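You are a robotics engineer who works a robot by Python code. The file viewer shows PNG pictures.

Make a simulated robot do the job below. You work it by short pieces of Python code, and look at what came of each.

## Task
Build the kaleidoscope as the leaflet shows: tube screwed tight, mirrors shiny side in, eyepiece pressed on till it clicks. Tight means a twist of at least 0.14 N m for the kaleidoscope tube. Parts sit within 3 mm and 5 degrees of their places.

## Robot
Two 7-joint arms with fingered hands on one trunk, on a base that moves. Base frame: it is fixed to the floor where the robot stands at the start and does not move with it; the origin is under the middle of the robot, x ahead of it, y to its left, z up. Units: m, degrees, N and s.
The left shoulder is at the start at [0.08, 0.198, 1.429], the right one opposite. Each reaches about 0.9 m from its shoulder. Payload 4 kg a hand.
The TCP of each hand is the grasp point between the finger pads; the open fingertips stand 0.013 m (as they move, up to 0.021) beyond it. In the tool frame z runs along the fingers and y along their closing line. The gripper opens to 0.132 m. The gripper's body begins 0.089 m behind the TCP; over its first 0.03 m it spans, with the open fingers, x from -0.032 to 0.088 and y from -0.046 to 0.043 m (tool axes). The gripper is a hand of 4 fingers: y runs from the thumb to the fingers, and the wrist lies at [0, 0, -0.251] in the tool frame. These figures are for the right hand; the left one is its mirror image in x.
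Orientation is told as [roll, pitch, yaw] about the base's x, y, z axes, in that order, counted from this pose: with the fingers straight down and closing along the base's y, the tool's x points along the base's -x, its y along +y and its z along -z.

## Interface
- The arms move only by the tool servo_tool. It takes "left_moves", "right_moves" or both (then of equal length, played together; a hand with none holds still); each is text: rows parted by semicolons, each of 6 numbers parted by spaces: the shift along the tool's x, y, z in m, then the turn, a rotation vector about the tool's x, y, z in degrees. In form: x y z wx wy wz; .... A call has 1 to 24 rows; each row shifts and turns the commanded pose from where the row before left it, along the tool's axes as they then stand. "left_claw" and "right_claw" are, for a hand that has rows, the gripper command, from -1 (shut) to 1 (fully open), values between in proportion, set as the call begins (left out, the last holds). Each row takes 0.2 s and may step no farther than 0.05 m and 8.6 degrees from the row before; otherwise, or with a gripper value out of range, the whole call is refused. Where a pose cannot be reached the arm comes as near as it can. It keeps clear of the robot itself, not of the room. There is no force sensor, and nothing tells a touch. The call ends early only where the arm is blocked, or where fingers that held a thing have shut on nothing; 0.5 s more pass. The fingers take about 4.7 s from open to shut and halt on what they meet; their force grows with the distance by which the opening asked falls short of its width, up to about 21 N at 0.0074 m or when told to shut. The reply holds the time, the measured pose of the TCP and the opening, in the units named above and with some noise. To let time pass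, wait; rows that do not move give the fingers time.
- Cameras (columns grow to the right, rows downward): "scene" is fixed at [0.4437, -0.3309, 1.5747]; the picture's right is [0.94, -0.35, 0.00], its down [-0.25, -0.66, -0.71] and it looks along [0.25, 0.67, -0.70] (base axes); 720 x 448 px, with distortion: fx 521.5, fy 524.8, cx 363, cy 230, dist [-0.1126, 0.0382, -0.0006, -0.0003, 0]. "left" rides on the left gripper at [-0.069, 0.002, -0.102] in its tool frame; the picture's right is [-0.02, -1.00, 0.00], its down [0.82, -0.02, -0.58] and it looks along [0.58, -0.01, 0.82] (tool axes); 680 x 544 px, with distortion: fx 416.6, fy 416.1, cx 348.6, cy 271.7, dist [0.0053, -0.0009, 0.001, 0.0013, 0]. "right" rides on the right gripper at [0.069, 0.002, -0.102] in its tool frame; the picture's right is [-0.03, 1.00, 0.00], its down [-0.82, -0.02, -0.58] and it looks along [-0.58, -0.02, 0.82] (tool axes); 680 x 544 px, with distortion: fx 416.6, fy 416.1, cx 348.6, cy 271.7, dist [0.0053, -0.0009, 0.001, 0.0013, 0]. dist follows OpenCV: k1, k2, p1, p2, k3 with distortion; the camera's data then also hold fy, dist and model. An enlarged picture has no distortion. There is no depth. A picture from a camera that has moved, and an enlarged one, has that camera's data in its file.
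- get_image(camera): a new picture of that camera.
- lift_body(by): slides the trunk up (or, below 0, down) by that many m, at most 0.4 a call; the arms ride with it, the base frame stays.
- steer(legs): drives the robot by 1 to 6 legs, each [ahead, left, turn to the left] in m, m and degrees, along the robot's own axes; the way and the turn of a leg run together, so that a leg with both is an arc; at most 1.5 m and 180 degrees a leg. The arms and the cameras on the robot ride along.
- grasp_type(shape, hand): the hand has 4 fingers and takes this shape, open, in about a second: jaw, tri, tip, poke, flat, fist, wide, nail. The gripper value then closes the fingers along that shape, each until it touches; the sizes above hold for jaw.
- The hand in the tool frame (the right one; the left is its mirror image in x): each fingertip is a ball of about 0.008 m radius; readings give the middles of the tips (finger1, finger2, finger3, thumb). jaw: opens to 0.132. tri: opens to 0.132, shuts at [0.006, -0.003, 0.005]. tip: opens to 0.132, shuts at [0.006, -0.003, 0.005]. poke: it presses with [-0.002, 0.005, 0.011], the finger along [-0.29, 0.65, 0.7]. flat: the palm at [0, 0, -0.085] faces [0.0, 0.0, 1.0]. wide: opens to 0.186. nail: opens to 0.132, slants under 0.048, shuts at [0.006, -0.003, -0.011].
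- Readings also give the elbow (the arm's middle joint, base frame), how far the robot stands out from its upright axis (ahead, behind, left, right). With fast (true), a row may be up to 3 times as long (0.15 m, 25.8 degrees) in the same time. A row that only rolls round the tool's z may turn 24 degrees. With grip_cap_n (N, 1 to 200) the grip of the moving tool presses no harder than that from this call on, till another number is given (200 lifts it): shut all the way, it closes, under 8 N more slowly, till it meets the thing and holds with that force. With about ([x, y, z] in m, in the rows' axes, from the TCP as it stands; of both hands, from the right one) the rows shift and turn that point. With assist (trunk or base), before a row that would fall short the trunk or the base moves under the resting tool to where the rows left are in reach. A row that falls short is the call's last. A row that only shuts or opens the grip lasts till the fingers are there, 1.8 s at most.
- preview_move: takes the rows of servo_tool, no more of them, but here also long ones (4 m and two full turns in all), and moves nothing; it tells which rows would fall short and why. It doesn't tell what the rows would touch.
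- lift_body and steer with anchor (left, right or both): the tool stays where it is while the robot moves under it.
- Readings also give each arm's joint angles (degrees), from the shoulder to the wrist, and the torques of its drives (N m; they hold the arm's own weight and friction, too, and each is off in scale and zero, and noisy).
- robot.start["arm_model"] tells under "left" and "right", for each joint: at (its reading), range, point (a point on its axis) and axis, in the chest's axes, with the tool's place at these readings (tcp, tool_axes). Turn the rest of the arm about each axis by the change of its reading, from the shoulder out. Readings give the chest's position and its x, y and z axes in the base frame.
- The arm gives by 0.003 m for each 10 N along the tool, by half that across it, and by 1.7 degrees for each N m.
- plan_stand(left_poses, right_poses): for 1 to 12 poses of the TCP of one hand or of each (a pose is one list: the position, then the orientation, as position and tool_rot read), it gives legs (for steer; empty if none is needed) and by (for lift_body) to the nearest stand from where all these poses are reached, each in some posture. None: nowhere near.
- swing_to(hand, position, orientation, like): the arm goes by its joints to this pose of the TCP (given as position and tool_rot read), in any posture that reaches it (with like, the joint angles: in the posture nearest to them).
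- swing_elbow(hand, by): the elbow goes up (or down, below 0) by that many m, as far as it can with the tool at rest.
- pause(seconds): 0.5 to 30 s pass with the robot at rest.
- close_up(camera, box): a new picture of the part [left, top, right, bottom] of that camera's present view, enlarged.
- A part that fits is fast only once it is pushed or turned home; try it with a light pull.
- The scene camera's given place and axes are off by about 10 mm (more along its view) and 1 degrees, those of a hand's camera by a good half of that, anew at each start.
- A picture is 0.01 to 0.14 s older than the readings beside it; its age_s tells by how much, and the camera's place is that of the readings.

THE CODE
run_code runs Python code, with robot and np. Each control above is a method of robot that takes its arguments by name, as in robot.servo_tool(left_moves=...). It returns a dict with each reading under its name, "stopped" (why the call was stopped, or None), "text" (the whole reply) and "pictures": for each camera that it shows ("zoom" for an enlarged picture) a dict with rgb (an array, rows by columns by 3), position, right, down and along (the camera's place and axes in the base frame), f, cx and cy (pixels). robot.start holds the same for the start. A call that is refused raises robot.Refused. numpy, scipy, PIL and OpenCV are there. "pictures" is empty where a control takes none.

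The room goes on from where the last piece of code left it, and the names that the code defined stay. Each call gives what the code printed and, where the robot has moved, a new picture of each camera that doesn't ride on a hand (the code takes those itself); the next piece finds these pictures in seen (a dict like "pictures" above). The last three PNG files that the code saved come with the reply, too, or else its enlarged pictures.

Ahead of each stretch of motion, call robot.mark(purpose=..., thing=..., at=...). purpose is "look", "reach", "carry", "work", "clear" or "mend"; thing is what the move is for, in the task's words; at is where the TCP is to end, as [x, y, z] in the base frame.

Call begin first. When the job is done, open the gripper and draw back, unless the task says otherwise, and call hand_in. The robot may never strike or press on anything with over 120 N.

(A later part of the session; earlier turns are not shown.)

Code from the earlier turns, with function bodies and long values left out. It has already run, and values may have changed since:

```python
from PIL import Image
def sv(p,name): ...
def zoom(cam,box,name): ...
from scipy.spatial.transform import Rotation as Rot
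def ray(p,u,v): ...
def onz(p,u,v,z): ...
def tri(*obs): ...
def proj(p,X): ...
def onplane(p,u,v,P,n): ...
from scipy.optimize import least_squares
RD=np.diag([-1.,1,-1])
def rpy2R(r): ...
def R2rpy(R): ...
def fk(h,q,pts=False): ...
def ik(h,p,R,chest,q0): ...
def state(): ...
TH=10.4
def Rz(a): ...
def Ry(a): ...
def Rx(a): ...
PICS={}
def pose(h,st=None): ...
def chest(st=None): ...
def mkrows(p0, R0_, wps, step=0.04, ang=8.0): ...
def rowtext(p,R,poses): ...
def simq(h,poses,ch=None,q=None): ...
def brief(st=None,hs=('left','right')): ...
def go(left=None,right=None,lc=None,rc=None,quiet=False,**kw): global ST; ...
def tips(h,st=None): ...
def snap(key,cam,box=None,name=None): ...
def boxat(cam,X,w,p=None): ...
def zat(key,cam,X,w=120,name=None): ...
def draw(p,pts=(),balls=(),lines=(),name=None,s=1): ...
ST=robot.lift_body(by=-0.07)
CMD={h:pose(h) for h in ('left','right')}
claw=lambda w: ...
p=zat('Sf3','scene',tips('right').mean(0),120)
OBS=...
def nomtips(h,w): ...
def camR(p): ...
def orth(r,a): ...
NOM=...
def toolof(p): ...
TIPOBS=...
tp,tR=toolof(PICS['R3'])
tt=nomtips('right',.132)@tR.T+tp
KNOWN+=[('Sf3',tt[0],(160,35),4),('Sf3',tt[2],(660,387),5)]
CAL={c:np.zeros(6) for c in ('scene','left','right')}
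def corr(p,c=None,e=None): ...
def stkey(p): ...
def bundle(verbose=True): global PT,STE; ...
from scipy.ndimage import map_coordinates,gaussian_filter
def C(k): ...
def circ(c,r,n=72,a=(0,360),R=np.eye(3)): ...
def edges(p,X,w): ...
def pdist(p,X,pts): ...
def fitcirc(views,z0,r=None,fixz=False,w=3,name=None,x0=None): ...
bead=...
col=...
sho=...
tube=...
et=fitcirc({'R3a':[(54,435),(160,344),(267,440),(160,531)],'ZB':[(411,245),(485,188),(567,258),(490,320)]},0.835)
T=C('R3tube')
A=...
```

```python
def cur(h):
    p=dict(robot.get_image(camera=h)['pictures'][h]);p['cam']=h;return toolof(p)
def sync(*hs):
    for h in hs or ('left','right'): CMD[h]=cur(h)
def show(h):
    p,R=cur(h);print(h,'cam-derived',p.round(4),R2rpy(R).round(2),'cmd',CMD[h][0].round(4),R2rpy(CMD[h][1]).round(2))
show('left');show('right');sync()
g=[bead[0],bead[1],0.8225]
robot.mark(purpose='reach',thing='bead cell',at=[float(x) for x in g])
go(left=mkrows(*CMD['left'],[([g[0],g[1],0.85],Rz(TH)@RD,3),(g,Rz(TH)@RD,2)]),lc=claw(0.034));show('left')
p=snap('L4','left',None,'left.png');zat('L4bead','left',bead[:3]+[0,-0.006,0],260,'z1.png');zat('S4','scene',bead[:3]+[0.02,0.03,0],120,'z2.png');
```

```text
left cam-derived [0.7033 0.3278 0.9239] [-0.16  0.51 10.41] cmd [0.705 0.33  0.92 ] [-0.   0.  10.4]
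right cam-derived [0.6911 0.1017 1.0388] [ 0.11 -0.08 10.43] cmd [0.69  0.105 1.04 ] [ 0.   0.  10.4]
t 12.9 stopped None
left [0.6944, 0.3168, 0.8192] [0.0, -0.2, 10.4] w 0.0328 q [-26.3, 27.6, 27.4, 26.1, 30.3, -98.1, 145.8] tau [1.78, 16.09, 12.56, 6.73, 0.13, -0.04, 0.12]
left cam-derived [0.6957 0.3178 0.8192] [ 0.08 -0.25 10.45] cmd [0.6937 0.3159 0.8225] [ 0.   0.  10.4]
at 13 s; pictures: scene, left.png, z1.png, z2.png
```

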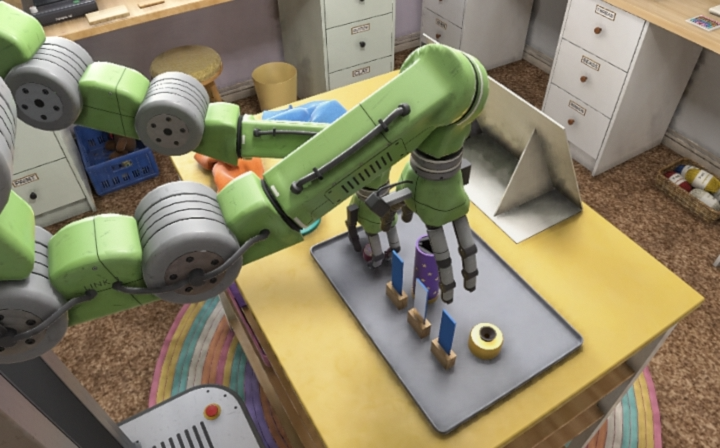

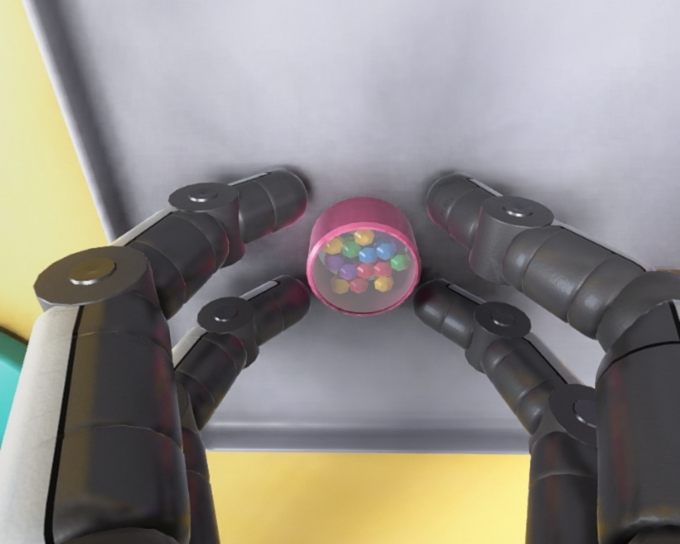

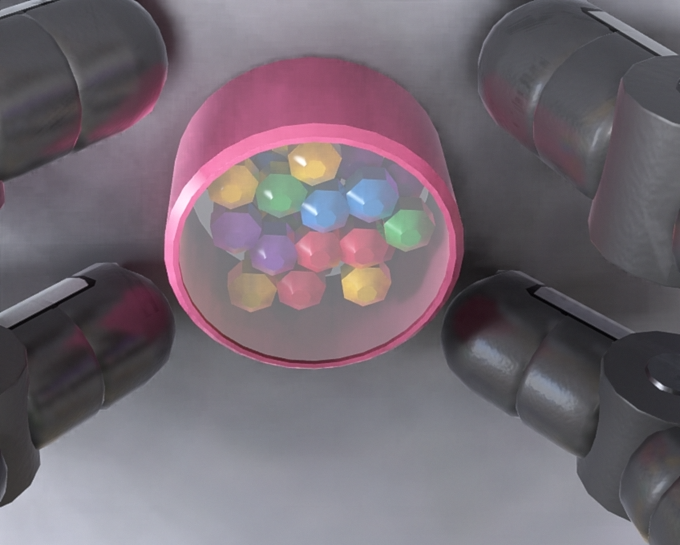

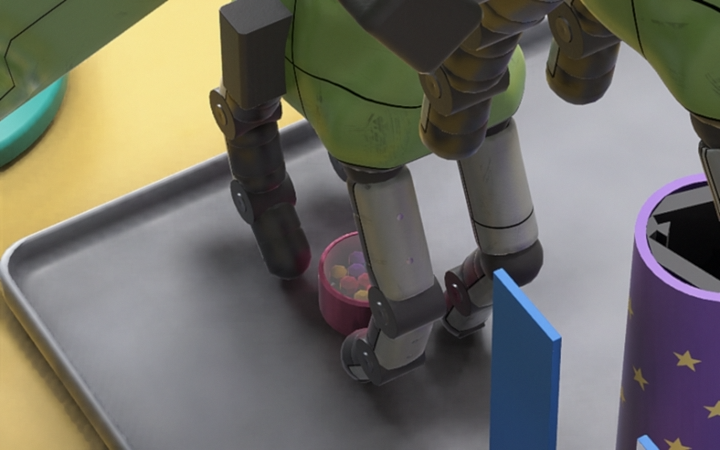

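```python
show('left');show('right')
b4=fitcirc({'L4bead':[(165,250),(315,125),(464,248),(315,368)]},bead[2],r=None,fixz=True)
CMD['left']=(np.array([0.6955,0.3178,0.819]),rpy2R([0.1,-0.3,10.4]))
go(left=mkrows(*CMD['left'],[(g,Rz(TH)@RD,1),(g,Rz(TH)@RD,1)]),lc=-1,grip_cap_n=5);show('left');print(ST['text'])
zat('L5bead','left',bead[:3]+[0,-0.006,0],260,'z1.png');
```

```text
left cam-derived [0.6957 0.3178 0.8192] [ 0.08 -0.25 10.45] cmd [0.6937 0.3159 0.8225] [ 0.   0.  10.4]
right cam-derived [0.6912 0.102  1.0388] [ 0.11 -0.06 10.42] cmd [0.6911 0.1017 1.0388] [ 0.11 -0.08 10.43]
circle [0.6946 0.318  0.8224 0.0165] med 0.25 {'L4bead': 111}
t 13.7 stopped None
left [0.6914, 0.3155, 0.8233] [0.0, -0.2, 10.4] w 0.0156 q [-26.6, 26.6, 28.2, 27.7, 31.1, -99.9, 146.8] tau [1.52, 16.12, 12.24, 6.25, 0.08, -0.03, 0.04]
left cam-derived [0.6925 0.3143 0.8226] [ 0.1  -0.22 10.43] cmd [0.6937 0.3159 0.8225] [ 0.   0.  10.4]
clock: 13.7
left_position: [0.6914, 0.3155, 0.8233]
left_tool_rot: [0.0, -0.2, 10.4]
left_grip_width: 0.0156
left_shape: jaw
left_fingertips: [[-0.0182, 0.0173, 0.0053], [0.0178, 0.0156, 0.0044], [0.0182, -0.0165, 0.0054], [-0.0173, -0.0148, 0.0051]]
left_joint angles: [-26.6, 26.6, 28.2, 27.7, 31.1, -99.9, 146.8]
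left_joint torques: [1.52, 16.12, 12.24, 6.25, 0.08, -0.03, 0.04]
left_elbow: [0.4203, 0.4004, 1.1387]
right_position: [0.6904, 0.1035, 1.0386]
right_tool_rot: [0.1, -0.1, 10.5]
right_grip_width: 0.132
right_shape: jaw
right_fingertips: [[0.0186, 0.0745, 0.005], [-0.0181, 0.074, 0.0048], [-0.0175, -0.0743, 0.0053], [0.0176, -0.0744, 0.0045]]
right_joint angles: [6.6, -7.6, 82.2, 40.8, 111.8, 157.3, 15.8]
right_joint torques: [0.63, 10.23, 13.52, 7.43, -0.01, 0.03, -0.08]
right_elbow: [0.4187, 0.084, 1.1806]
left joints allow a turn about the tool's z of: [320.0, -20.0]
trunk travel left (down, up): [-0.768, 0.072]
robot x, y, heading: [0.1561, 0.2557, 10.9]
stands out: [0.634, 0.279, 0.288, 0.332]
chest position: [0.1338, 0.2486, 1.3591]
chest axes: [[0.9819, 0.1886, 0.0152], [-0.1886, 0.982, 0.0008], [-0.0147, -0.0037, 0.9999]]
at 14 s; pictures: scene, z1.png
```

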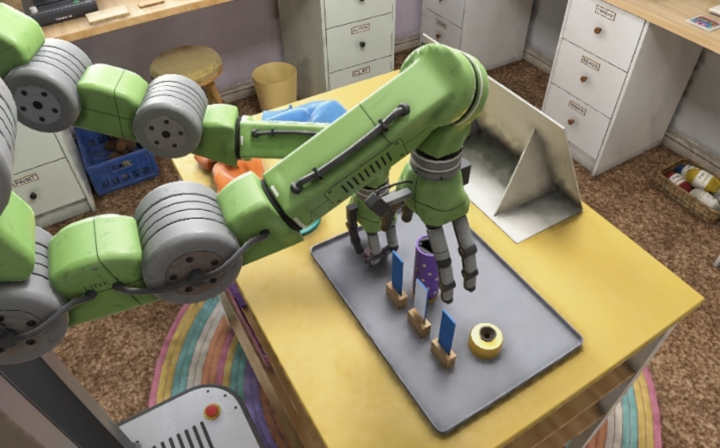

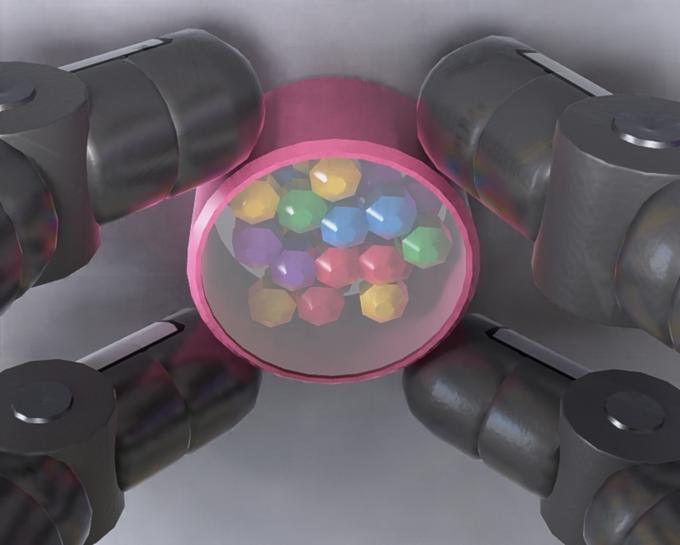

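```python
CB=np.array([0.5765,0.4752]);RT=Rz(TH)@RD
robot.mark(purpose='carry',thing='bead cell',at=[0.5765,0.4752,0.851])
go(left=mkrows(*CMD['left'],[([0.692,0.318,0.845],RT,1),([0.672,0.345,0.872],RT,1),([0.592,0.454,0.88],RT,4),([*CB,0.868],RT,2)]));show('left')
p=snap('L6','left',None,'left.png');p=zat('L6z','left',np.r_[CB,0.85]+[0,-0.006,0],300)
tp,tR=toolof(p);draw(C(p),lines=[circ(np.r_[CB,0.8388],0.0209),circ(np.r_[CB,0.8318],0.0318),circ(tp,0.0166)],name='z1.png');
```

```text
t 16.3 stopped None
left [0.575, 0.4752, 0.8678] [-0.1, 0.2, 10.3] w 0.0099 q [-8.5, -16.9, 59.2, 56.6, 43.8, -124.4, 141.5] tau [1.12, 9.55, 11.91, 6.13, -0.01, 0.01, 0.1]
left cam-derived [0.5759 0.4748 0.869 ] [-0.02  0.22 10.34] cmd [0.5765 0.4752 0.868 ] [ 0.   0.  10.4]
at 16 s; pictures: scene, left.png, z1.png
```

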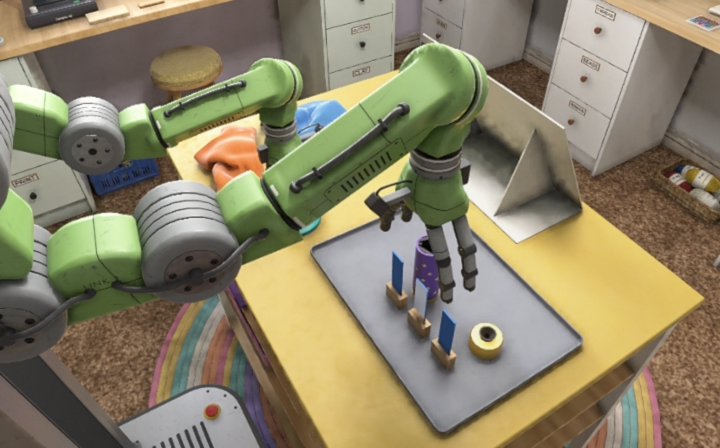

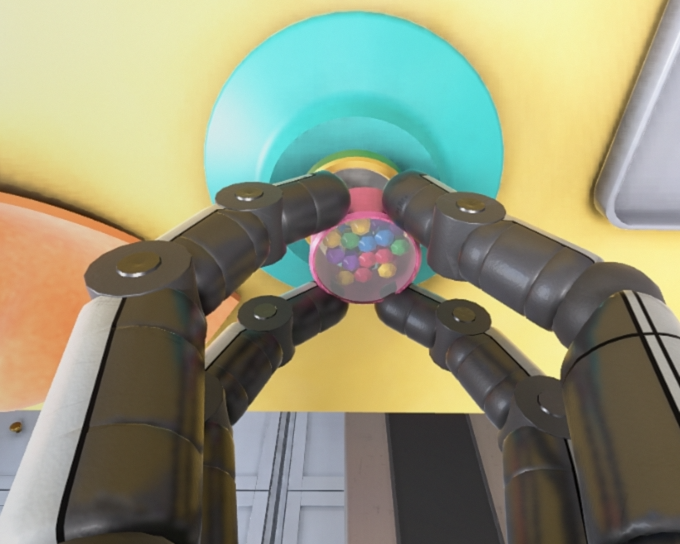

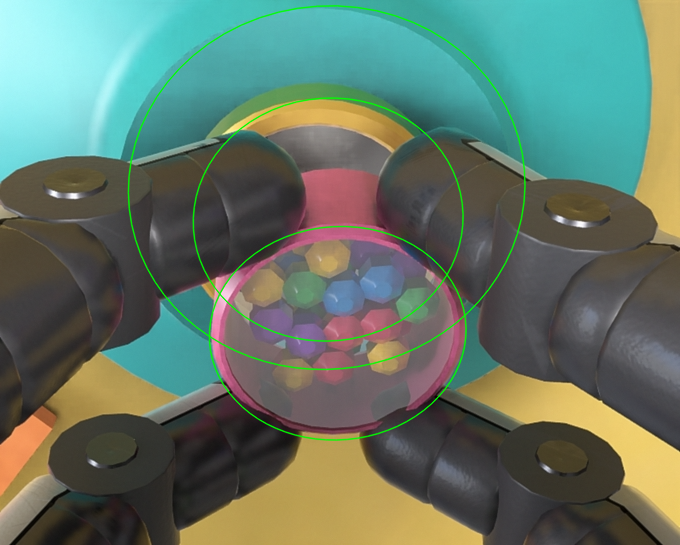

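```python
print(ST['left_fingertips'])
p=zat('L6y','left',np.r_[CB,0.86]+[0,-0.006,0],200,'z2.png');show('left')
p=PICS['L6z'];tp,tR=toolof(p)
b6=fitcirc({'L6z':[(212,335),(225,287),(337,229),(463,320),(452,284),(337,433),(235,388),(440,388)]},0.868,r=0.0166,w=2,name='z1.png')
print('cell top rel tcp',b6[:3]-tp)
s6=fitcirc({'L6z':[(322,5),(126,150),(170,70),(470,72),(511,140)],'L6':[(355,117),(272,180)]},0.8318,r=0.0318,w=2)
r6=fitcirc({'L6':[(355,13),(205,160),(503,150),(250,55),(460,55)]},0.8128,r=0.0597,w=2)
b5=fitcirc({'L5bead':[(187,255),(335,139),(481,255),(335,382)]},0.8224,r=0.0166);print(b5[:3]-toolof(PICS['L5bead'])[0])
print('bottom near edge',onz(C('L6z'),340,168,b6[2]-0.018),onz(C('L5bead'),338,76,b5[2]-0.018))
```

```text
[[-0.018, 0.0136, 0.0044], [0.018, 0.0118, 0.0045], [0.0178, -0.0119, 0.0041], [-0.0182, -0.0121, 0.0051]]
left cam-derived [0.5759 0.4748 0.869 ] [-0.02  0.22 10.34] cmd [0.5765 0.4752 0.868 ] [ 0.   0.  10.4]
circle [0.5743 0.4745 0.8658 0.0166] med 0.23 {'L6z': 36}
cell top rel tcp [-0.0016 -0.0003 -0.0032]
circle [0.5757 0.4767 0.8313 0.0318] med 0.31 {'L6z': 20, 'L6': 48}
circle [0.5756 0.477  0.8113 0.0597] med 0.14 {'L6': 84}
circle [0.6919 0.3148 0.8209 0.0166] med 0.35 {'L5bead': 107}
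[-0.0005  0.0005 -0.0017]
bottom near edge [0.5905 0.477  0.8478] [0.7077 0.3172 0.8029]
at 16 s; pictures: z2.png, z1.png
```

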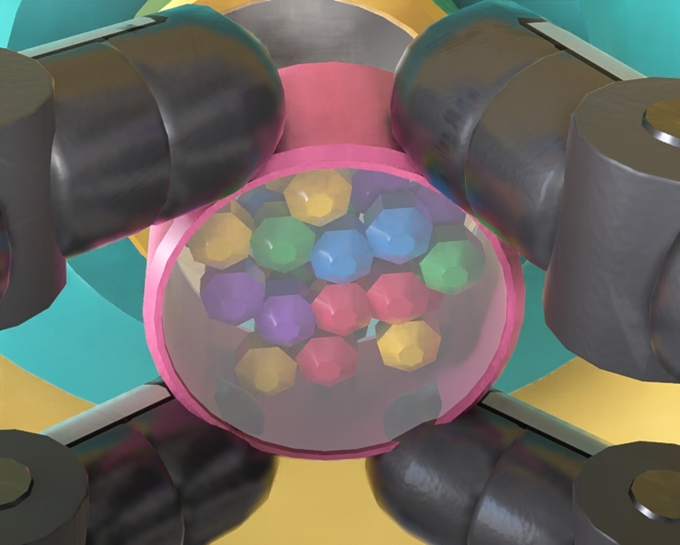

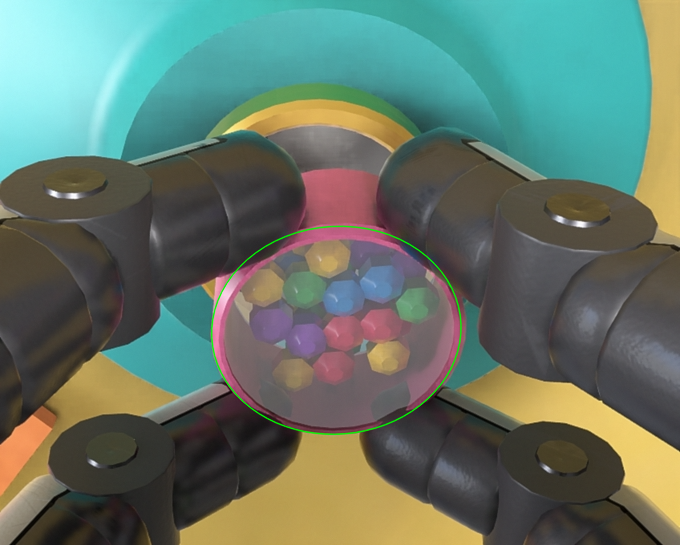

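```python
p0=CMD['left'][0]+[0.001,0.0024,0]
go(left=mkrows(*CMD['left'],[(p0+[0,0,-0.005],RT,1),(p0+[0,0,-0.0145],RT,2)]));show('left')
p=zat('L7z','left',np.r_[CB,0.845]+[0,-0.006,0],300,'z1.png')
```

```text
t 17.4 stopped None
left [0.5761, 0.4769, 0.8551] [-0.2, 0.1, 10.3] w 0.01 q [-8.2, -15.9, 56.9, 56.2, 42.1, -121.5, 139.4] tau [1.47, 8.39, 11.22, 6.19, 0.04, 0.06, 0.09]
left cam-derived [0.576  0.4763 0.8545] [-0.13  0.12 10.37] cmd [0.5775 0.4776 0.8535] [ 0.   0.  10.4]
at 17 s; pictures: scene, z1.png
```

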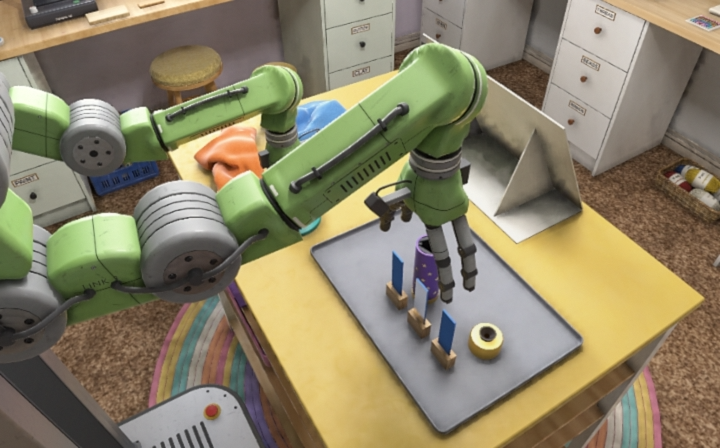

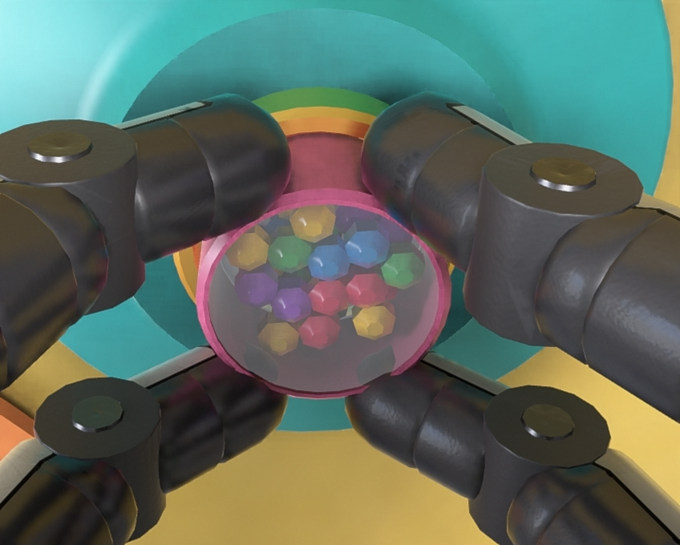

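```python
p0=CMD['left'][0]+[0,0,-0.0015]
go(left=[(p0,RT)],quiet=True)
robot.mark(purpose='clear',thing='bead cell',at=[float(x) for x in p0])
go(left=[(p0,RT)],lc=claw(0.04));show('left')
p=zat('L8z','left',np.r_[CB,0.845]+[0,-0.006,0],300,'z1.png');snap('L8','left');
```

```text
t 19.5 stopped None
left [0.5765, 0.4768, 0.8527] [-0.1, 0.1, 10.3] w 0.0415 q [-8.2, -15.8, 56.5, 56.1, 41.8, -121.1, 139.2] tau [1.5, 9.5, 11.71, 6.7, 0.03, 0.05, 0.08]
left cam-derived [0.5766 0.476  0.8528] [-0.1   0.23 10.36] cmd [0.5775 0.4776 0.852 ] [ 0.   0.  10.4]
at 20 s; pictures: scene, z1.png
```

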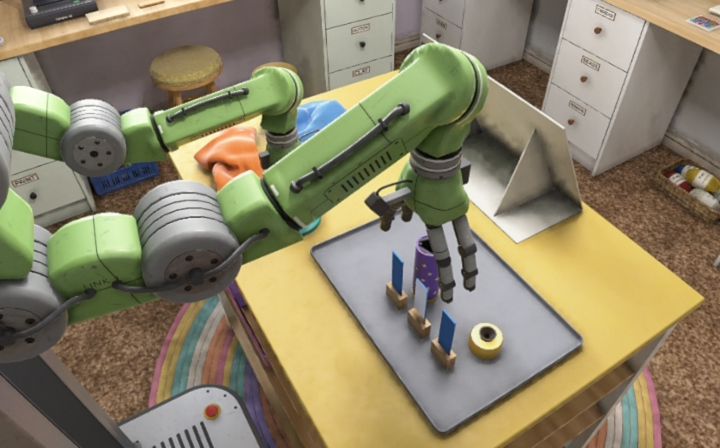

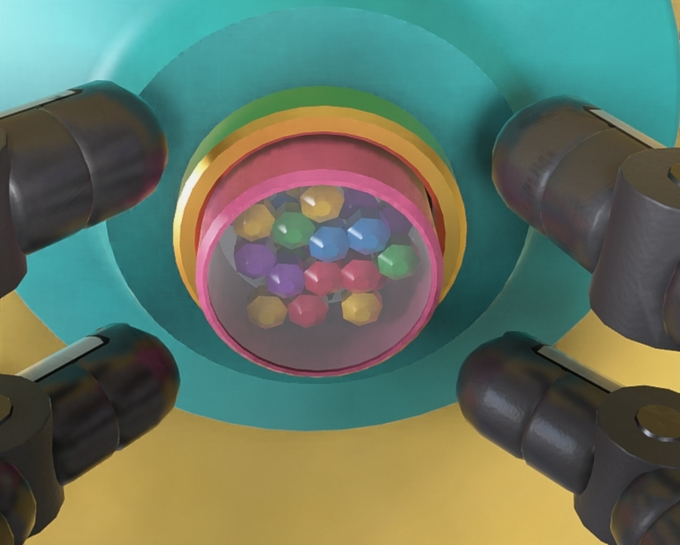

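```python
b8=fitcirc({'L8z':[(195,275),(320,169),(443,275),(320,377)]},0.85,r=0.0167)
c8=fitcirc({'L8z':[(173,232),(320,105),(467,235),(215,142),(425,142),(190,298),(450,300)]},0.8388,r=0.0209)
s8=fitcirc({'L8z':[(320,7),(106,220),(175,55),(465,55),(150,305),(490,305),(530,230)]},0.8318,r=0.0318)
HA=-78;RH=Rz(HA)@Ry(-65)@RD
low=np.r_[CB,0.8245]+Rz(HA)@[-0.041,0,0]
PH=low-RH@np.array([0.018,0,0.005]);print(PH)
pl=mkrows(*CMD['left'],[([0.577,0.478,0.885],RT,1)])
mid=mkrows(*pl[-1],[(PH+[0,0,0.012],RH,14)])
mid=[(p+np.array([0,0.015,0.04])*np.sin(np.pi*(i+1)/14),R) for i,(p,R) in enumerate(mid)];pl+=mid
for (p,R),(q,e) in zip(pl,simq('left',pl)): print(p,q,e,'lowest tip',(nomtips('left',0.05)@R.T+p)[:,2].min().round(3),'box',(p+R@[0.07,0,-0.15]).round(3))
def yawpath(p0,y0,p1,y1,n): return [(np.array(p0)+(np.array(p1)-p0)*i/n,Rz(y0+(y1-y0)*i/n)@RD) for i in range(1,n+1)]
pr=yawpath(CMD['right'][0],TH,[tube[0],tube[1],0.99],TH+180,15)
print(simq('right',pr)[-1])
print(robot.preview_move(left_moves=rowtext(*CMD['left'],pl),right_moves=rowtext(*CMD['right'],pr))['text'])
```

```text
circle [0.5753 0.4767 0.8474 0.0167] med 0.24 {'L8z': 116}
circle [0.5756 0.4764 0.8382 0.0209] med 0.18 {'L8z': 92}
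circle [0.5753 0.4762 0.8304 0.0318] med 0.24 {'L8z': 93}
[0.5686 0.5123 0.8429]
[0.577 0.478 0.885] [ -10.  -20.   64.   58.   45. -128.  145.] 0.0 lowest tip 0.88 box [0.508 0.465 1.035]
[0.5764 0.4838 0.8918] [  -7.  -23.   63.   64.   47. -125.  136.] 0.0 lowest tip 0.884 box [0.496 0.486 1.037]
[0.5758 0.4894 0.8981] [  -3.  -26.   63.   69.   50. -123.  126.] 0.0 lowest tip 0.887 box [0.486 0.507 1.036]
[0.5752 0.4947 0.9035] [   0.  -28.   61.   73.   53. -121.  116.] 0.0 lowest tip 0.89 box [0.478 0.528 1.033]
[0.5746 0.4995 0.9077] [   4.  -29.   60.   75.   58. -119.  107.] 0.0 lowest tip 0.892 box [0.472 0.548 1.028]
[0.574  0.5038 0.9103] [   9.  -29.   58.   77.   63. -118.   97.] 0.0 lowest tip 0.892 box [0.468 0.568 1.02 ]
[0.5734 0.5073 0.9111] [  13.  -28.   57.   77.   68. -118.   88.] 0.0 lowest tip 0.891 box [0.467 0.587 1.01 ]
[0.5728 0.5101 0.91  ] [  16.  -27.   55.   75.   74. -119.   79.] 0.0 lowest tip 0.889 box [0.468 0.605 0.996]
[0.5722 0.5122 0.9068] [  20.  -24.   52.   73.   80. -120.   71.] 0.0 lowest tip 0.885 box [0.472 0.621 0.981]
[0.5716 0.5136 0.9017] [  22.  -22.   50.   70.   86. -122.   63.] 0.0 lowest tip 0.879 box [0.477 0.635 0.963]
[0.571  0.5142 0.8948] [  24.  -18.   47.   66.   92. -124.   56.] 0.0 lowest tip 0.872 box [0.485 0.647 0.943]
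[0.5704 0.5143 0.8863] [  26.  -13.   43.   61.   97. -127.   48.] 0.0 lowest tip 0.864 box [0.495 0.657 0.921]
[0.5698 0.5139 0.8766] [  27.   -8.   39.   55.  101. -130.   41.] 0.0 lowest tip 0.855 box [0.506 0.665 0.899]
[0.5692 0.5132 0.866 ] [  27.   -2.   34.   49.  105. -133.   34.] 0.0 lowest tip 0.846 box [0.52  0.671 0.877]
[0.5686 0.5123 0.8549] [  28.    6.   27.   42.  108. -135.   25.] 0.0 lowest tip 0.836 box [0.534 0.674 0.855]
(array([  -2.,   11.,   79.,    8.,  139.,  121., -129.]), np.float64(0.0))
every row is in reach
left fingertips at the last pose, as now bent (base frame): [[0.598, 0.506, 0.869], [0.594, 0.521, 0.837], [0.54, 0.509, 0.837], [0.543, 0.495, 0.87]]
right fingertips at the last pose, as now bent (base frame): [[0.785, 0.13, 0.982], [0.749, 0.124, 0.982], [0.723, 0.269, 0.983], [0.758, 0.276, 0.982]]
at 20 s; pictures: scene
```

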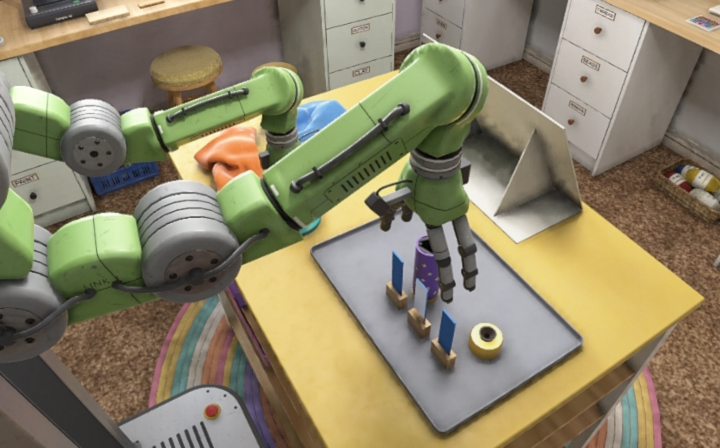

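```python
robot.mark(purpose='reach',thing='kaleidoscope tube',at=[float(tube[0]),float(tube[1]),0.915])
go(left=pl,right=pr,lc=claw(0.05),rc=claw(0.065),fast=True);show('left');show('right')
snap('L9','left',None,'left.png');snap('R9','right',None,'right.png');zat('R9tube','right',tube[:3]+[0,0.006,0],220,'z1.png');
```

```text
t 23.8 stopped None
left [0.5687, 0.5122, 0.8547] [-0.8, -65.0, -77.3] w 0.0504 q [28.1, 9.1, 27.7, 36.0, 106.9, -134.7, 23.2] tau [0.92, 11.22, 10.6, 5.27, 0.93, 0.27, 0.16]
right [0.7547, 0.2, 0.9869] [0.0, 0.1, -169.6] w 0.0647 q [-3.5, 14.3, 74.2, 8.6, 138.6, 121.2, -127.5] tau [0.98, 13.3, 13.79, 8.15, 0.08, -0.09, -0.08]
left cam-derived [0.5686 0.5115 0.8552] [ -0.81 -65.07 -77.31] cmd [0.5686 0.5123 0.8549] [ -0. -65. -78.]
right cam-derived [0.7539 0.2003 0.9874] [   0.02    0.03 -169.69] cmd [0.7526 0.1965 0.99  ] [   0.     0.  -169.6]
at 24 s; pictures: scene, left.png, right.png, z1.png
```

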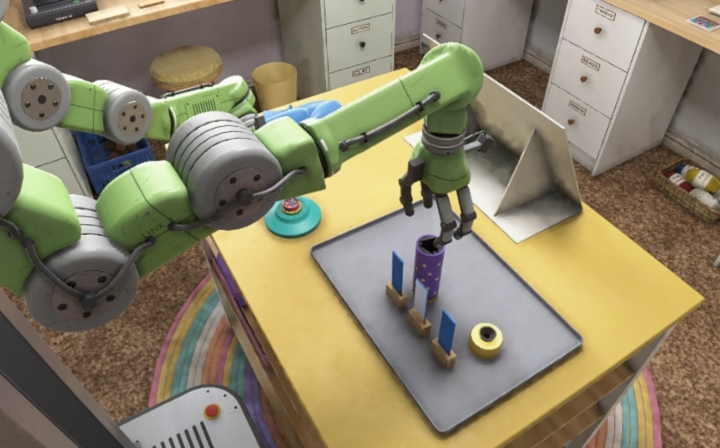

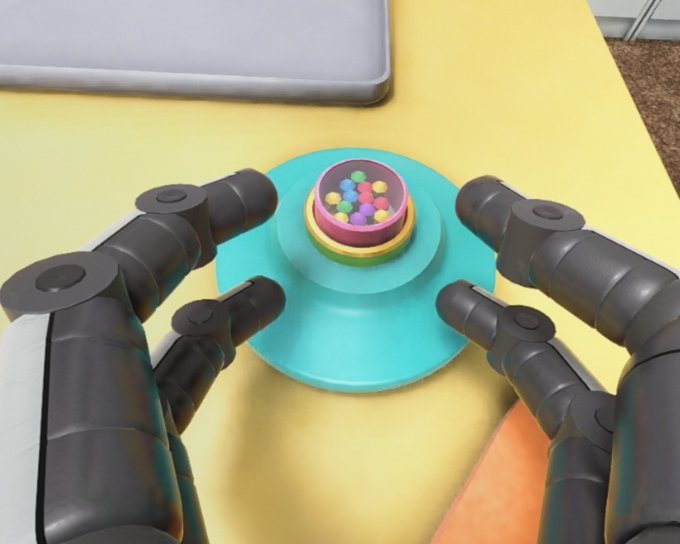

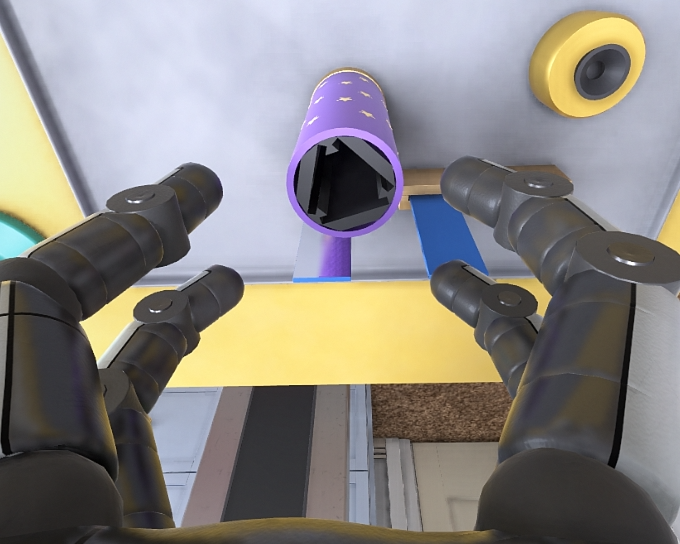

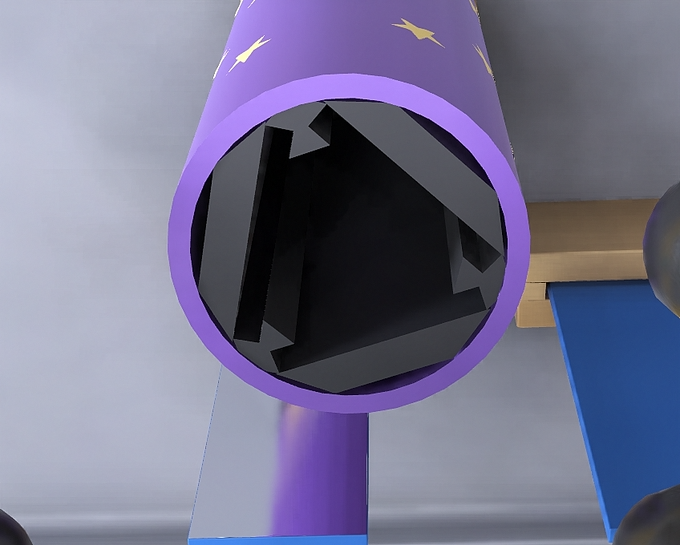

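```python
for n,a,b in [('sD',(165,218),(486,310)),('sC',(478,133),(276,372)),('sB',(529,181),(234,340)),('sA',(409,424),(265,125)),('sF',(331,444),(326,104)),('sE',(137,287),(501,256))]:
    OBS[n]=dict(R3tube=a,R9tube=b)
t9=fitcirc({'R9tube':[(167,235),(350,73),(529,240),(345,413)]},0.9354,r=0.0244)
snap('R9m','right',[280,190,500,366],'z1.png');snap('R9e','right',[515,5,665,125],'z2.png');snap('L9b','left',[260,135,460,295],'z3.png');zat('S9b','scene',np.r_[CB,0.84],120);
```

```text
circle [0.7514 0.1969 0.9342 0.0244] med 0.24 {'R9tube': 118}
at 24 s; pictures: z1.png, z2.png, z3.png
```

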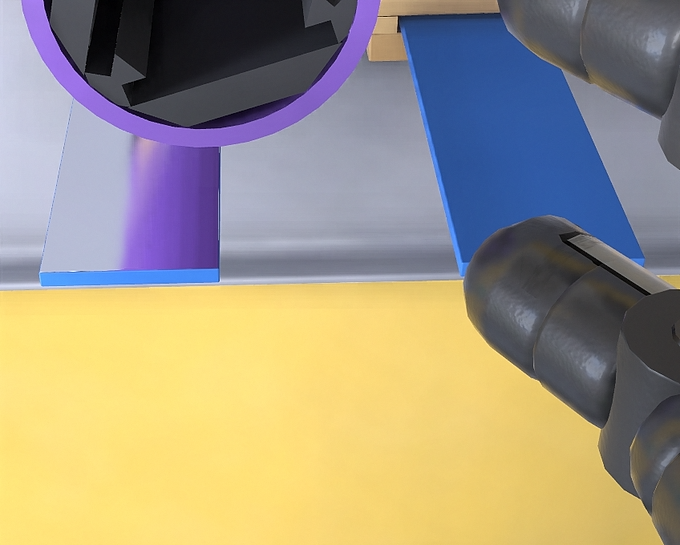

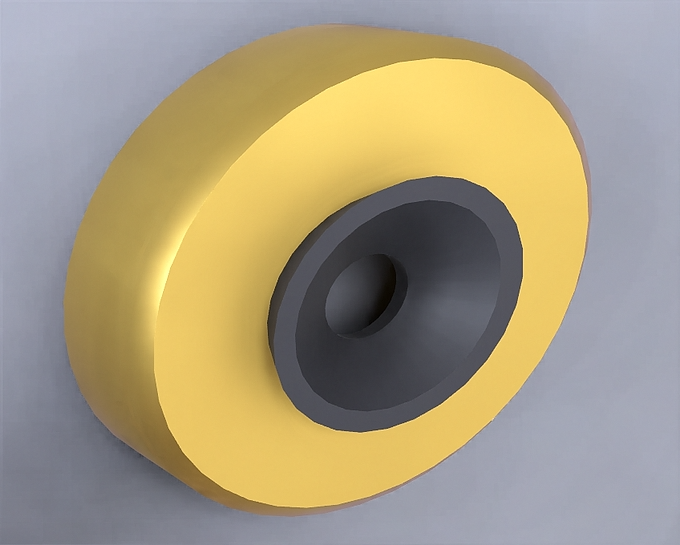

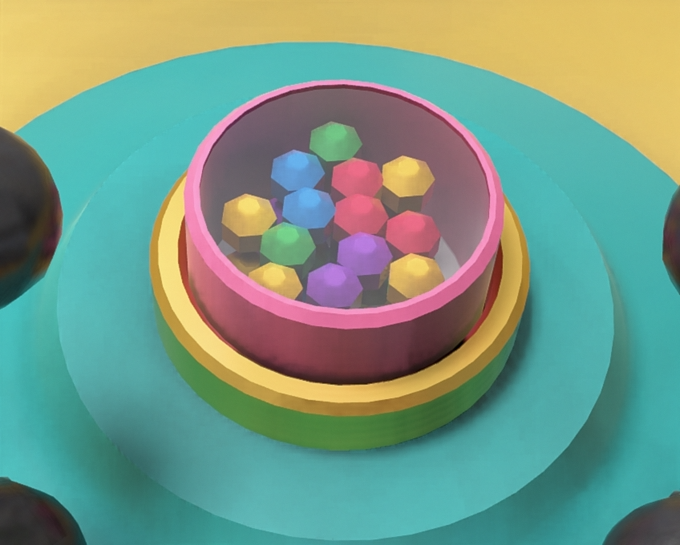

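```python
def cobs(name,k,x,pts=None,w=4):
    y=fitcirc({k:pts},x[2],r=x[3],x0=None if pts else x,w=w);OBS.setdefault(name,{})[k]=tuple(proj(C(k),y[:3])[0]);return y
OBS['m1fl']['R9m']=(41,272);OBS['m1nl']['R9m']=(41,286);OBS['m1fr']['R9m']=(219,269);OBS['m1nr']['R9m']=(219,282);OBS['m2fl']['R9m']=(461,263);OBS['m2fr']['R9m']=(644,259)
cobs('tube','R9tube',t9);cobs('tube','R3tube',tube);cobs('tube','Z3',tube)
cobs('et','R9e',et,[(154,350),(440,58),(589,190),(290,508),(230,170),(500,410)],3);cobs('et','R3a',et,w=2);cobs('et','ZB',et,w=2)
cobs('sho','L9b',sho,[(57,310),(614,315),(335,540),(130,460),(545,455)],3);cobs('sho','L8z',s8);cobs('sho','R1base',sho,w=2);cobs('sho','Z2',sho,w=2)
cobs('collar','L9b',col,[(150,260),(529,265),(340,415),(205,370),(475,370)],3);cobs('collar','L8z',c8);cobs('collar','R1base',col,w=2);cobs('collar','Z2',col,w=2)
TIPOBS+=[('R9',x,uv,1.5) for x,uv in zip(nomtips('right',.0647),[(468,182),(453,283),(221,287),(196,189)])]
bundle()
for k in ['tube','et','sho','collar','m1fl','m1nr','m2fl','m2nr','m3fl','m3nr','h3bnr','sA','sB','sC','sD','sE','sF']: print(k,PT[k])
```

```text
circle [0.7514 0.1969 0.9343 0.0244] med 0.24 {'R9tube': 118}
circle [0.7526 0.1966 0.9353 0.0244] med 0.25 {'R3tube': 120}
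circle [0.751  0.1936 0.9392 0.0244] med 0.01 {'Z3': 120}
circle [0.7992 0.0593 0.8306 0.0261] med 0.23 {'R9e': 119}
circle [0.8021 0.0596 0.8321 0.0261] med 0.04 {'R3a': 120}
circle [0.8013 0.0588 0.8343 0.0261] med 0.01 {'ZB': 120}
circle [0.5756 0.4774 0.8297 0.0318] med 0.27 {'L9b': 84}
circle [0.5753 0.4762 0.8304 0.0318] med 0.24 {'L8z': 92}
circle [0.5765 0.4752 0.832  0.0318] med 0.05 {'R1base': 96}
circle [0.5756 0.4718 0.8347 0.0318] med 0.13 {'Z2': 110}
circle [0.5756 0.4778 0.837  0.0209] med 0.24 {'L9b': 87}
circle [0.5756 0.4764 0.8382 0.0209] med 0.23 {'L8z': 95}
circle [0.5763 0.475  0.8393 0.0209] med 0.2 {'R1base': 107}
circle [0.5747 0.4668 0.8464 0.0209] med 0.12 {'Z2': 112}
L1 0.6 cloth; L2 0.4 sFL; L3bead 0.6 bfl; L3h 0.1 h1bfl; L8z 0.4 collar; L9b 0.3 collar; R1b 1.1 cloth; R1base 0.4 collar; R1bead 1.3 bnl; R1m 1.6 h1tnr; R3 1.1 sFR; R3a 0.9 h3bnr; R3b 2.2 h1tnl; R3tube 0.7 sC; R9e 0.1 et; R9m 1.3 m1fl; R9tube 1.2 sC; Z1 0.9 sFR; Z2 0.6 cloth; Z3 2.9 h1tnr; ZA 2.0 h3bnr; ZB 1.9 h3bnr; Sf1 [1.9 0.1]; Sf1 [ 3.7 -1. ]; Sf1 [1.2 0. ]; Sf3 [ 0.6 -1.5]; Sf3 [ 1.8 -2. ]; tip R1b [-1.3  1.2]; tip R1b [-0.2 -1.7]; tip R1b [-0.4 -2.8]; tip R1b [ 1.3 -0.3]; tip L3 [0.5 0.5]; tip L3 [0.4 0.9]; tip L3 [-0.9  0.2]; tip L3 [-0.5  0.6]; tip R9 [-0.5  2.1]; tip R9 [ 0.4 -0.4]; tip R9 [-1.1 -0.2]; tip R9 [-1.3  1.9]; 
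scene [ 3.7571 -7.3547 12.0503] [-1.1121 -0.8709  0.1105] sd [1.5 1.9 1.7] [0.13 0.1  0.1 ]
left [-5.5177  0.4125  0.7759] [0.2497 0.4721 0.1032] sd [0.7 0.6 0.6] [0.24 0.25 0.2 ]
right [ 6.3261  4.7537 -6.1623] [-0.0202 -0.6097 -0.0871] sd [0.4 0.4 0.4] [0.11 0.1  0.09]
left [0.5141 0.6218 1.1149] [ 0.14 -0.14 -0.13] [0.03 0.03 0.  ]
left [0.558  0.5741 0.9608] [ 0.17 -0.59 -0.08] [0.04 0.01 0.  ]
left [0.6445 0.4906 0.9545] [-0.15 -0.5  -0.03] [ 0.03 -0.01 -0.  ]
left [0.7716 0.3427 1.0253] [-0.04  0.29 -0.03] [-0.03  0.   -0.  ]
left [0.9634 0.5844 1.5011] [-0.01  0.01 -0.  ] [-0.01 -0.01  0.  ]
right [0.3171 0.0061 1.1153] [-0.27  0.08 -0.07] [-0.02 -0.11  0.  ]
right [0.4639 0.3207 1.1164] [ 0.24 -0.26 -0.28] [ 0.05  0.04 -0.05]
right [0.4655 0.3184 1.1162] [ 0.21  0.21 -0.1 ] [-0.03  0.03  0.03]
right [0.6228 0.091  1.1407] [ 0.48 -0.47  0.72] [0.02 0.03 0.01]
right [0.8221 0.2107 1.0894] [ 0.34 -0.32 -0.45] [0.04 0.04 0.  ]
tube [0.7523 0.1967 0.9347]
et [0.8009 0.0597 0.8324]
sho [0.5757 0.4765 0.8299]
collar [0.5757 0.4766 0.8369]
m1fl [0.6941 0.2154 0.9245]
m1nr [0.697  0.1856 0.9246]
m2fl [0.707  0.1469 0.9246]
m2nr [0.7099 0.1171 0.9242]
m3fl [0.7203 0.078  0.9242]
m3nr [0.7228 0.0483 0.9244]
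h3bnr [0.7186 0.04   0.8046]
sA [0.7682 0.2098 0.9341]
sB [0.7372 0.2109 0.9344]
sC [0.733  0.2043 0.934 ]
sD [0.7472 0.1767 0.9342]
sE [0.7555 0.1763 0.9345]
sF [0.7721 0.2025 0.9342]
at 24 s; pictures: none, as the robot has not moved
```

```python
def est(h):
    p,R=cur(h);p2,R2=pose(h);return (p+p2)/2,Rot.from_matrix([R,R2]).mean().as_matrix()
def syncp(h): CMD[h]=(est(h)[0],CMD[h][1])
syncp('right');RG=Rz(TH+180)@RD;CB=np.array([0.5757,0.4766])
g=np.array([0.7523,0.1967,0.916])
go(right=mkrows(*CMD['right'],[(g+[0,0,0.04],RG,1),(g,RG,2)]),quiet=True);show('right')
go(right=[(g,RG)],rc=-1,grip_cap_n=10);show('right');print(ST['right_fingertips'])
p=snap('R10','right',None,'right.png');p=zat('R10z','right',PT['tube']+[0,0.006,0],340,'z1.png')
```

```text
right cam-derived [0.7518 0.1952 0.9169] [   0.06    0.02 -169.67] cmd [0.7523 0.1967 0.916 ] [   0.     0.  -169.6]
t 26.9 stopped None
right [0.751, 0.196, 0.915] [0.0, 0.1, -169.6] w 0.0285 q [-3.1, 12.3, 65.3, 12.6, 144.2, 110.9, -122.3] tau [0.65, 13.49, 14.14, 8.15, 0.03, 0.03, -0.08]
right cam-derived [0.7516 0.1951 0.9163] [   0.03    0.1  -169.66] cmd [0.7523 0.1967 0.916 ] [   0.     0.  -169.6]
[[0.0179, 0.0243, 0.0062], [-0.0177, 0.0245, 0.0044], [-0.0176, -0.0225, 0.0047], [0.0189, -0.0222, 0.0056]]
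at 27 s; pictures: scene, right.png, z1.png
```

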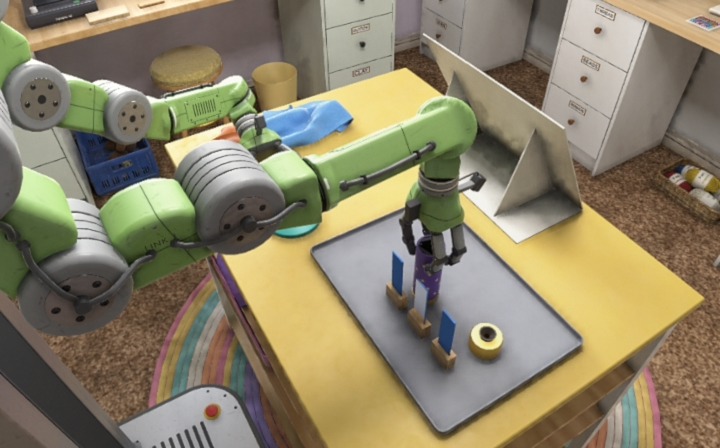

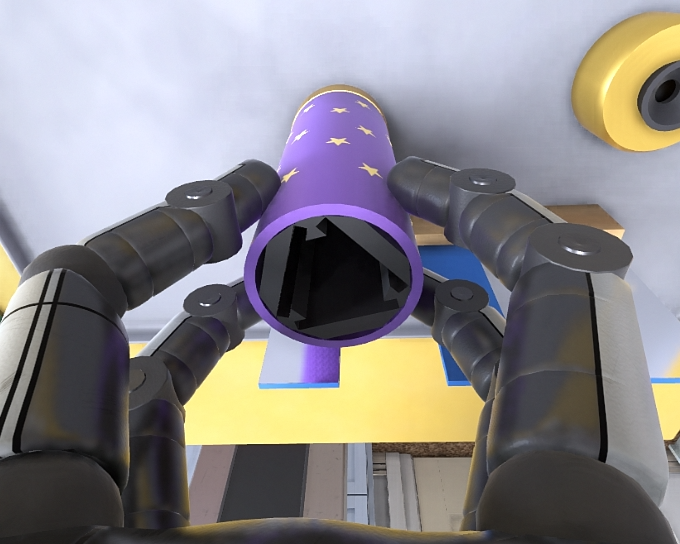

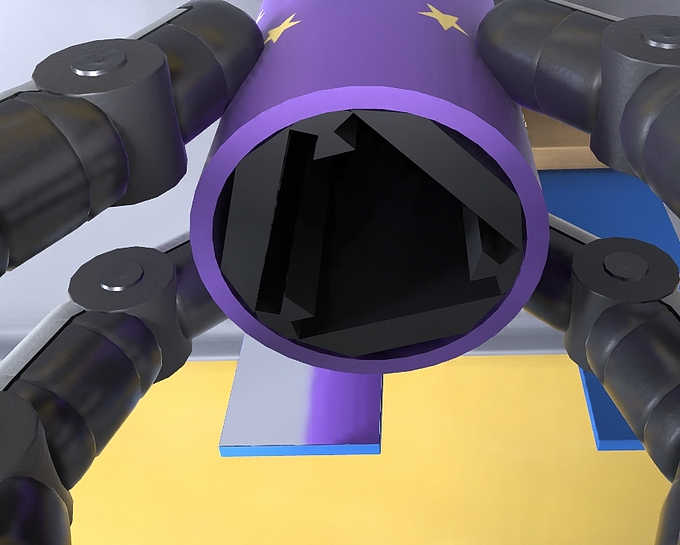

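```python
t10=fitcirc({'R10z':[(190,222),(370,86),(550,228),(368,374)]},0.9347,r=0.0244);tp,tR=toolof(PICS['R10z']);print('top in tool',tR.T@(t10[:3]-tp))
from scipy.interpolate import PchipInterpolator
def curve(pts,n,y0,y1,lead=0,ease=True):
    pts=np.array(pts,float);s=np.r_[0,np.cumsum(np.linalg.norm(np.diff(pts,axis=0),axis=1))];f=PchipInterpolator(s/s[-1],pts);out=[]
    for i in range(1,n+1):
        t=i/n;e=(0.35*t+0.65*(3*t*t-2*t**3)) if ease else t;a=max(0,(i-lead)/(n-lead));out.append((f(e),Rz(y0+(y1-y0)*a)@RD))
    return out
YAW=250.
pr=curve([g,g+[0,0.003,0.035],[0.735,0.26,0.985],[0.64,0.40,0.99],[*CB,0.968]],12,TH+180,YAW,lead=2)
for x in simq('right',pr)[::3]+simq('right',pr)[-1:]: print(x)
robot.mark(purpose='carry',thing='kaleidoscope tube',at=[0.5757,0.4766,0.948])
go(right=pr);show('right');show('left')
snap('R11','right',None,'right.png');snap('L11','left',None,'left.png');zat('S11','scene',np.r_[CB,0.9],200,'z1.png');
```

```text
circle [0.7518 0.194  0.9349 0.0244] med 0.71 {'R10z': 116}
top in tool [-0.      0.0011 -0.0186]
(array([  -2.,    9.,   72.,   13.,  143.,  115., -125.]), np.float64(0.0))
(array([ -10.,   10.,   79.,    9.,  139.,  122., -134.]), np.float64(0.0))
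(array([ -24.,    7.,   84.,    9.,  138.,  123., -138.]), np.float64(0.0))
(array([ -36.,    8.,   82.,    8.,  139.,  121., -142.]), np.float64(0.0))
(array([ -40.,    9.,   79.,    7.,  141.,  118., -148.]), np.float64(0.0))
t 29.8 stopped None
right [0.5759, 0.476, 0.9681] [-0.1, -0.3, -109.9] w 0.0294 q [-40.2, 14.0, 70.8, 11.4, 139.9, 119.9, -149.8] tau [1.33, 14.42, 14.3, 8.54, 0.08, -0.02, -0.02]
right cam-derived [0.5759 0.4751 0.967 ] [  -0.25   -0.2  -109.8 ] cmd [0.5757 0.4766 0.968 ] [   0.    0. -110.]
left cam-derived [0.5685 0.512  0.8552] [ -0.79 -65.09 -77.32] cmd [0.5686 0.5123 0.8549] [ -0. -65. -78.]
at 30 s; pictures: scene, right.png, left.png, z1.png
```

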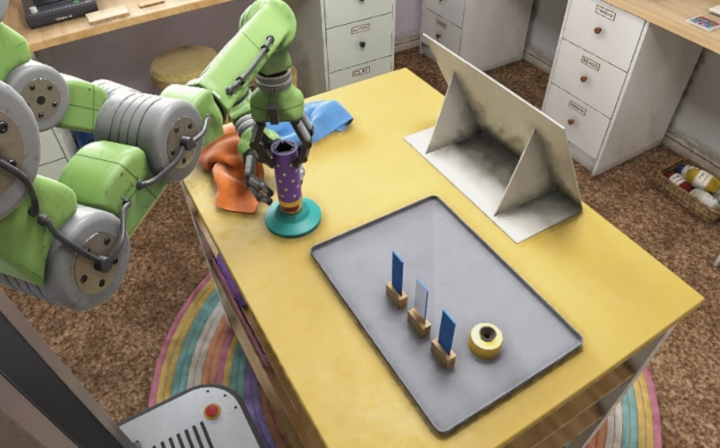

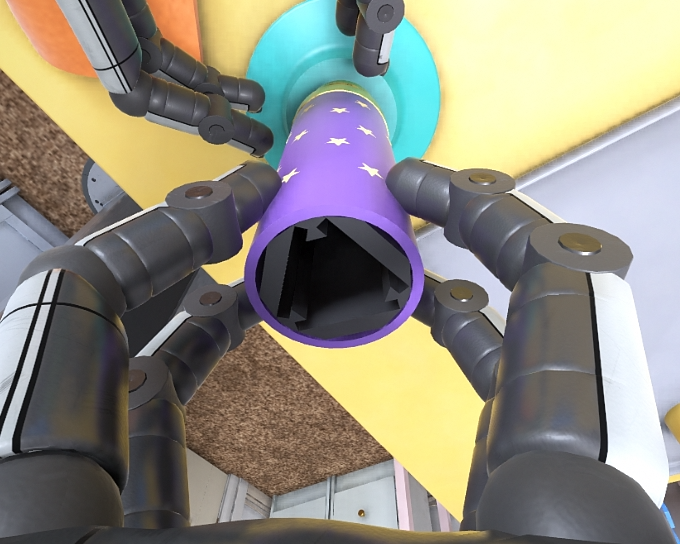

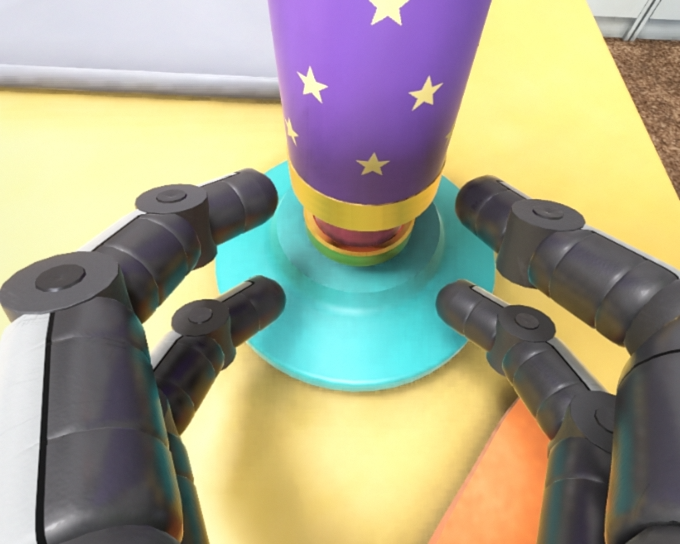

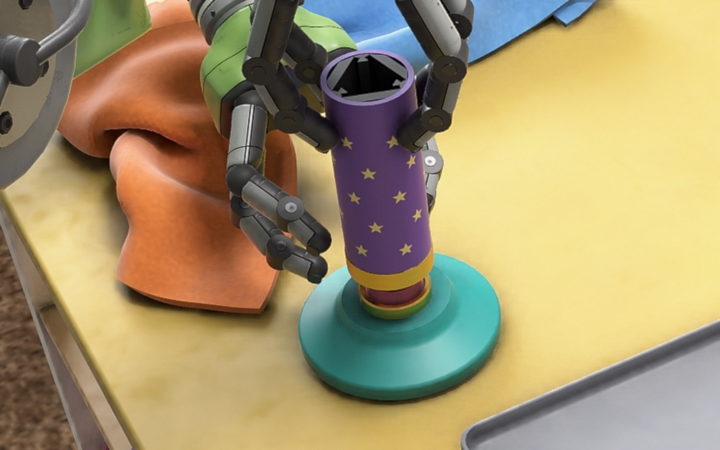

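```python
snap('L11b','left',[260,135,460,295],'z1.png');zat('S11b','scene',np.r_[CB,0.84],120,'z2.png');snap('R11b','right',[235,10,445,178],'z3.png');zat('S11t','scene',np.r_[CB,0.985],120);zat('R11t','right',np.r_[CB,0.985],340);
```

```text
at 30 s; pictures: z1.png, z2.png, z3.png
```

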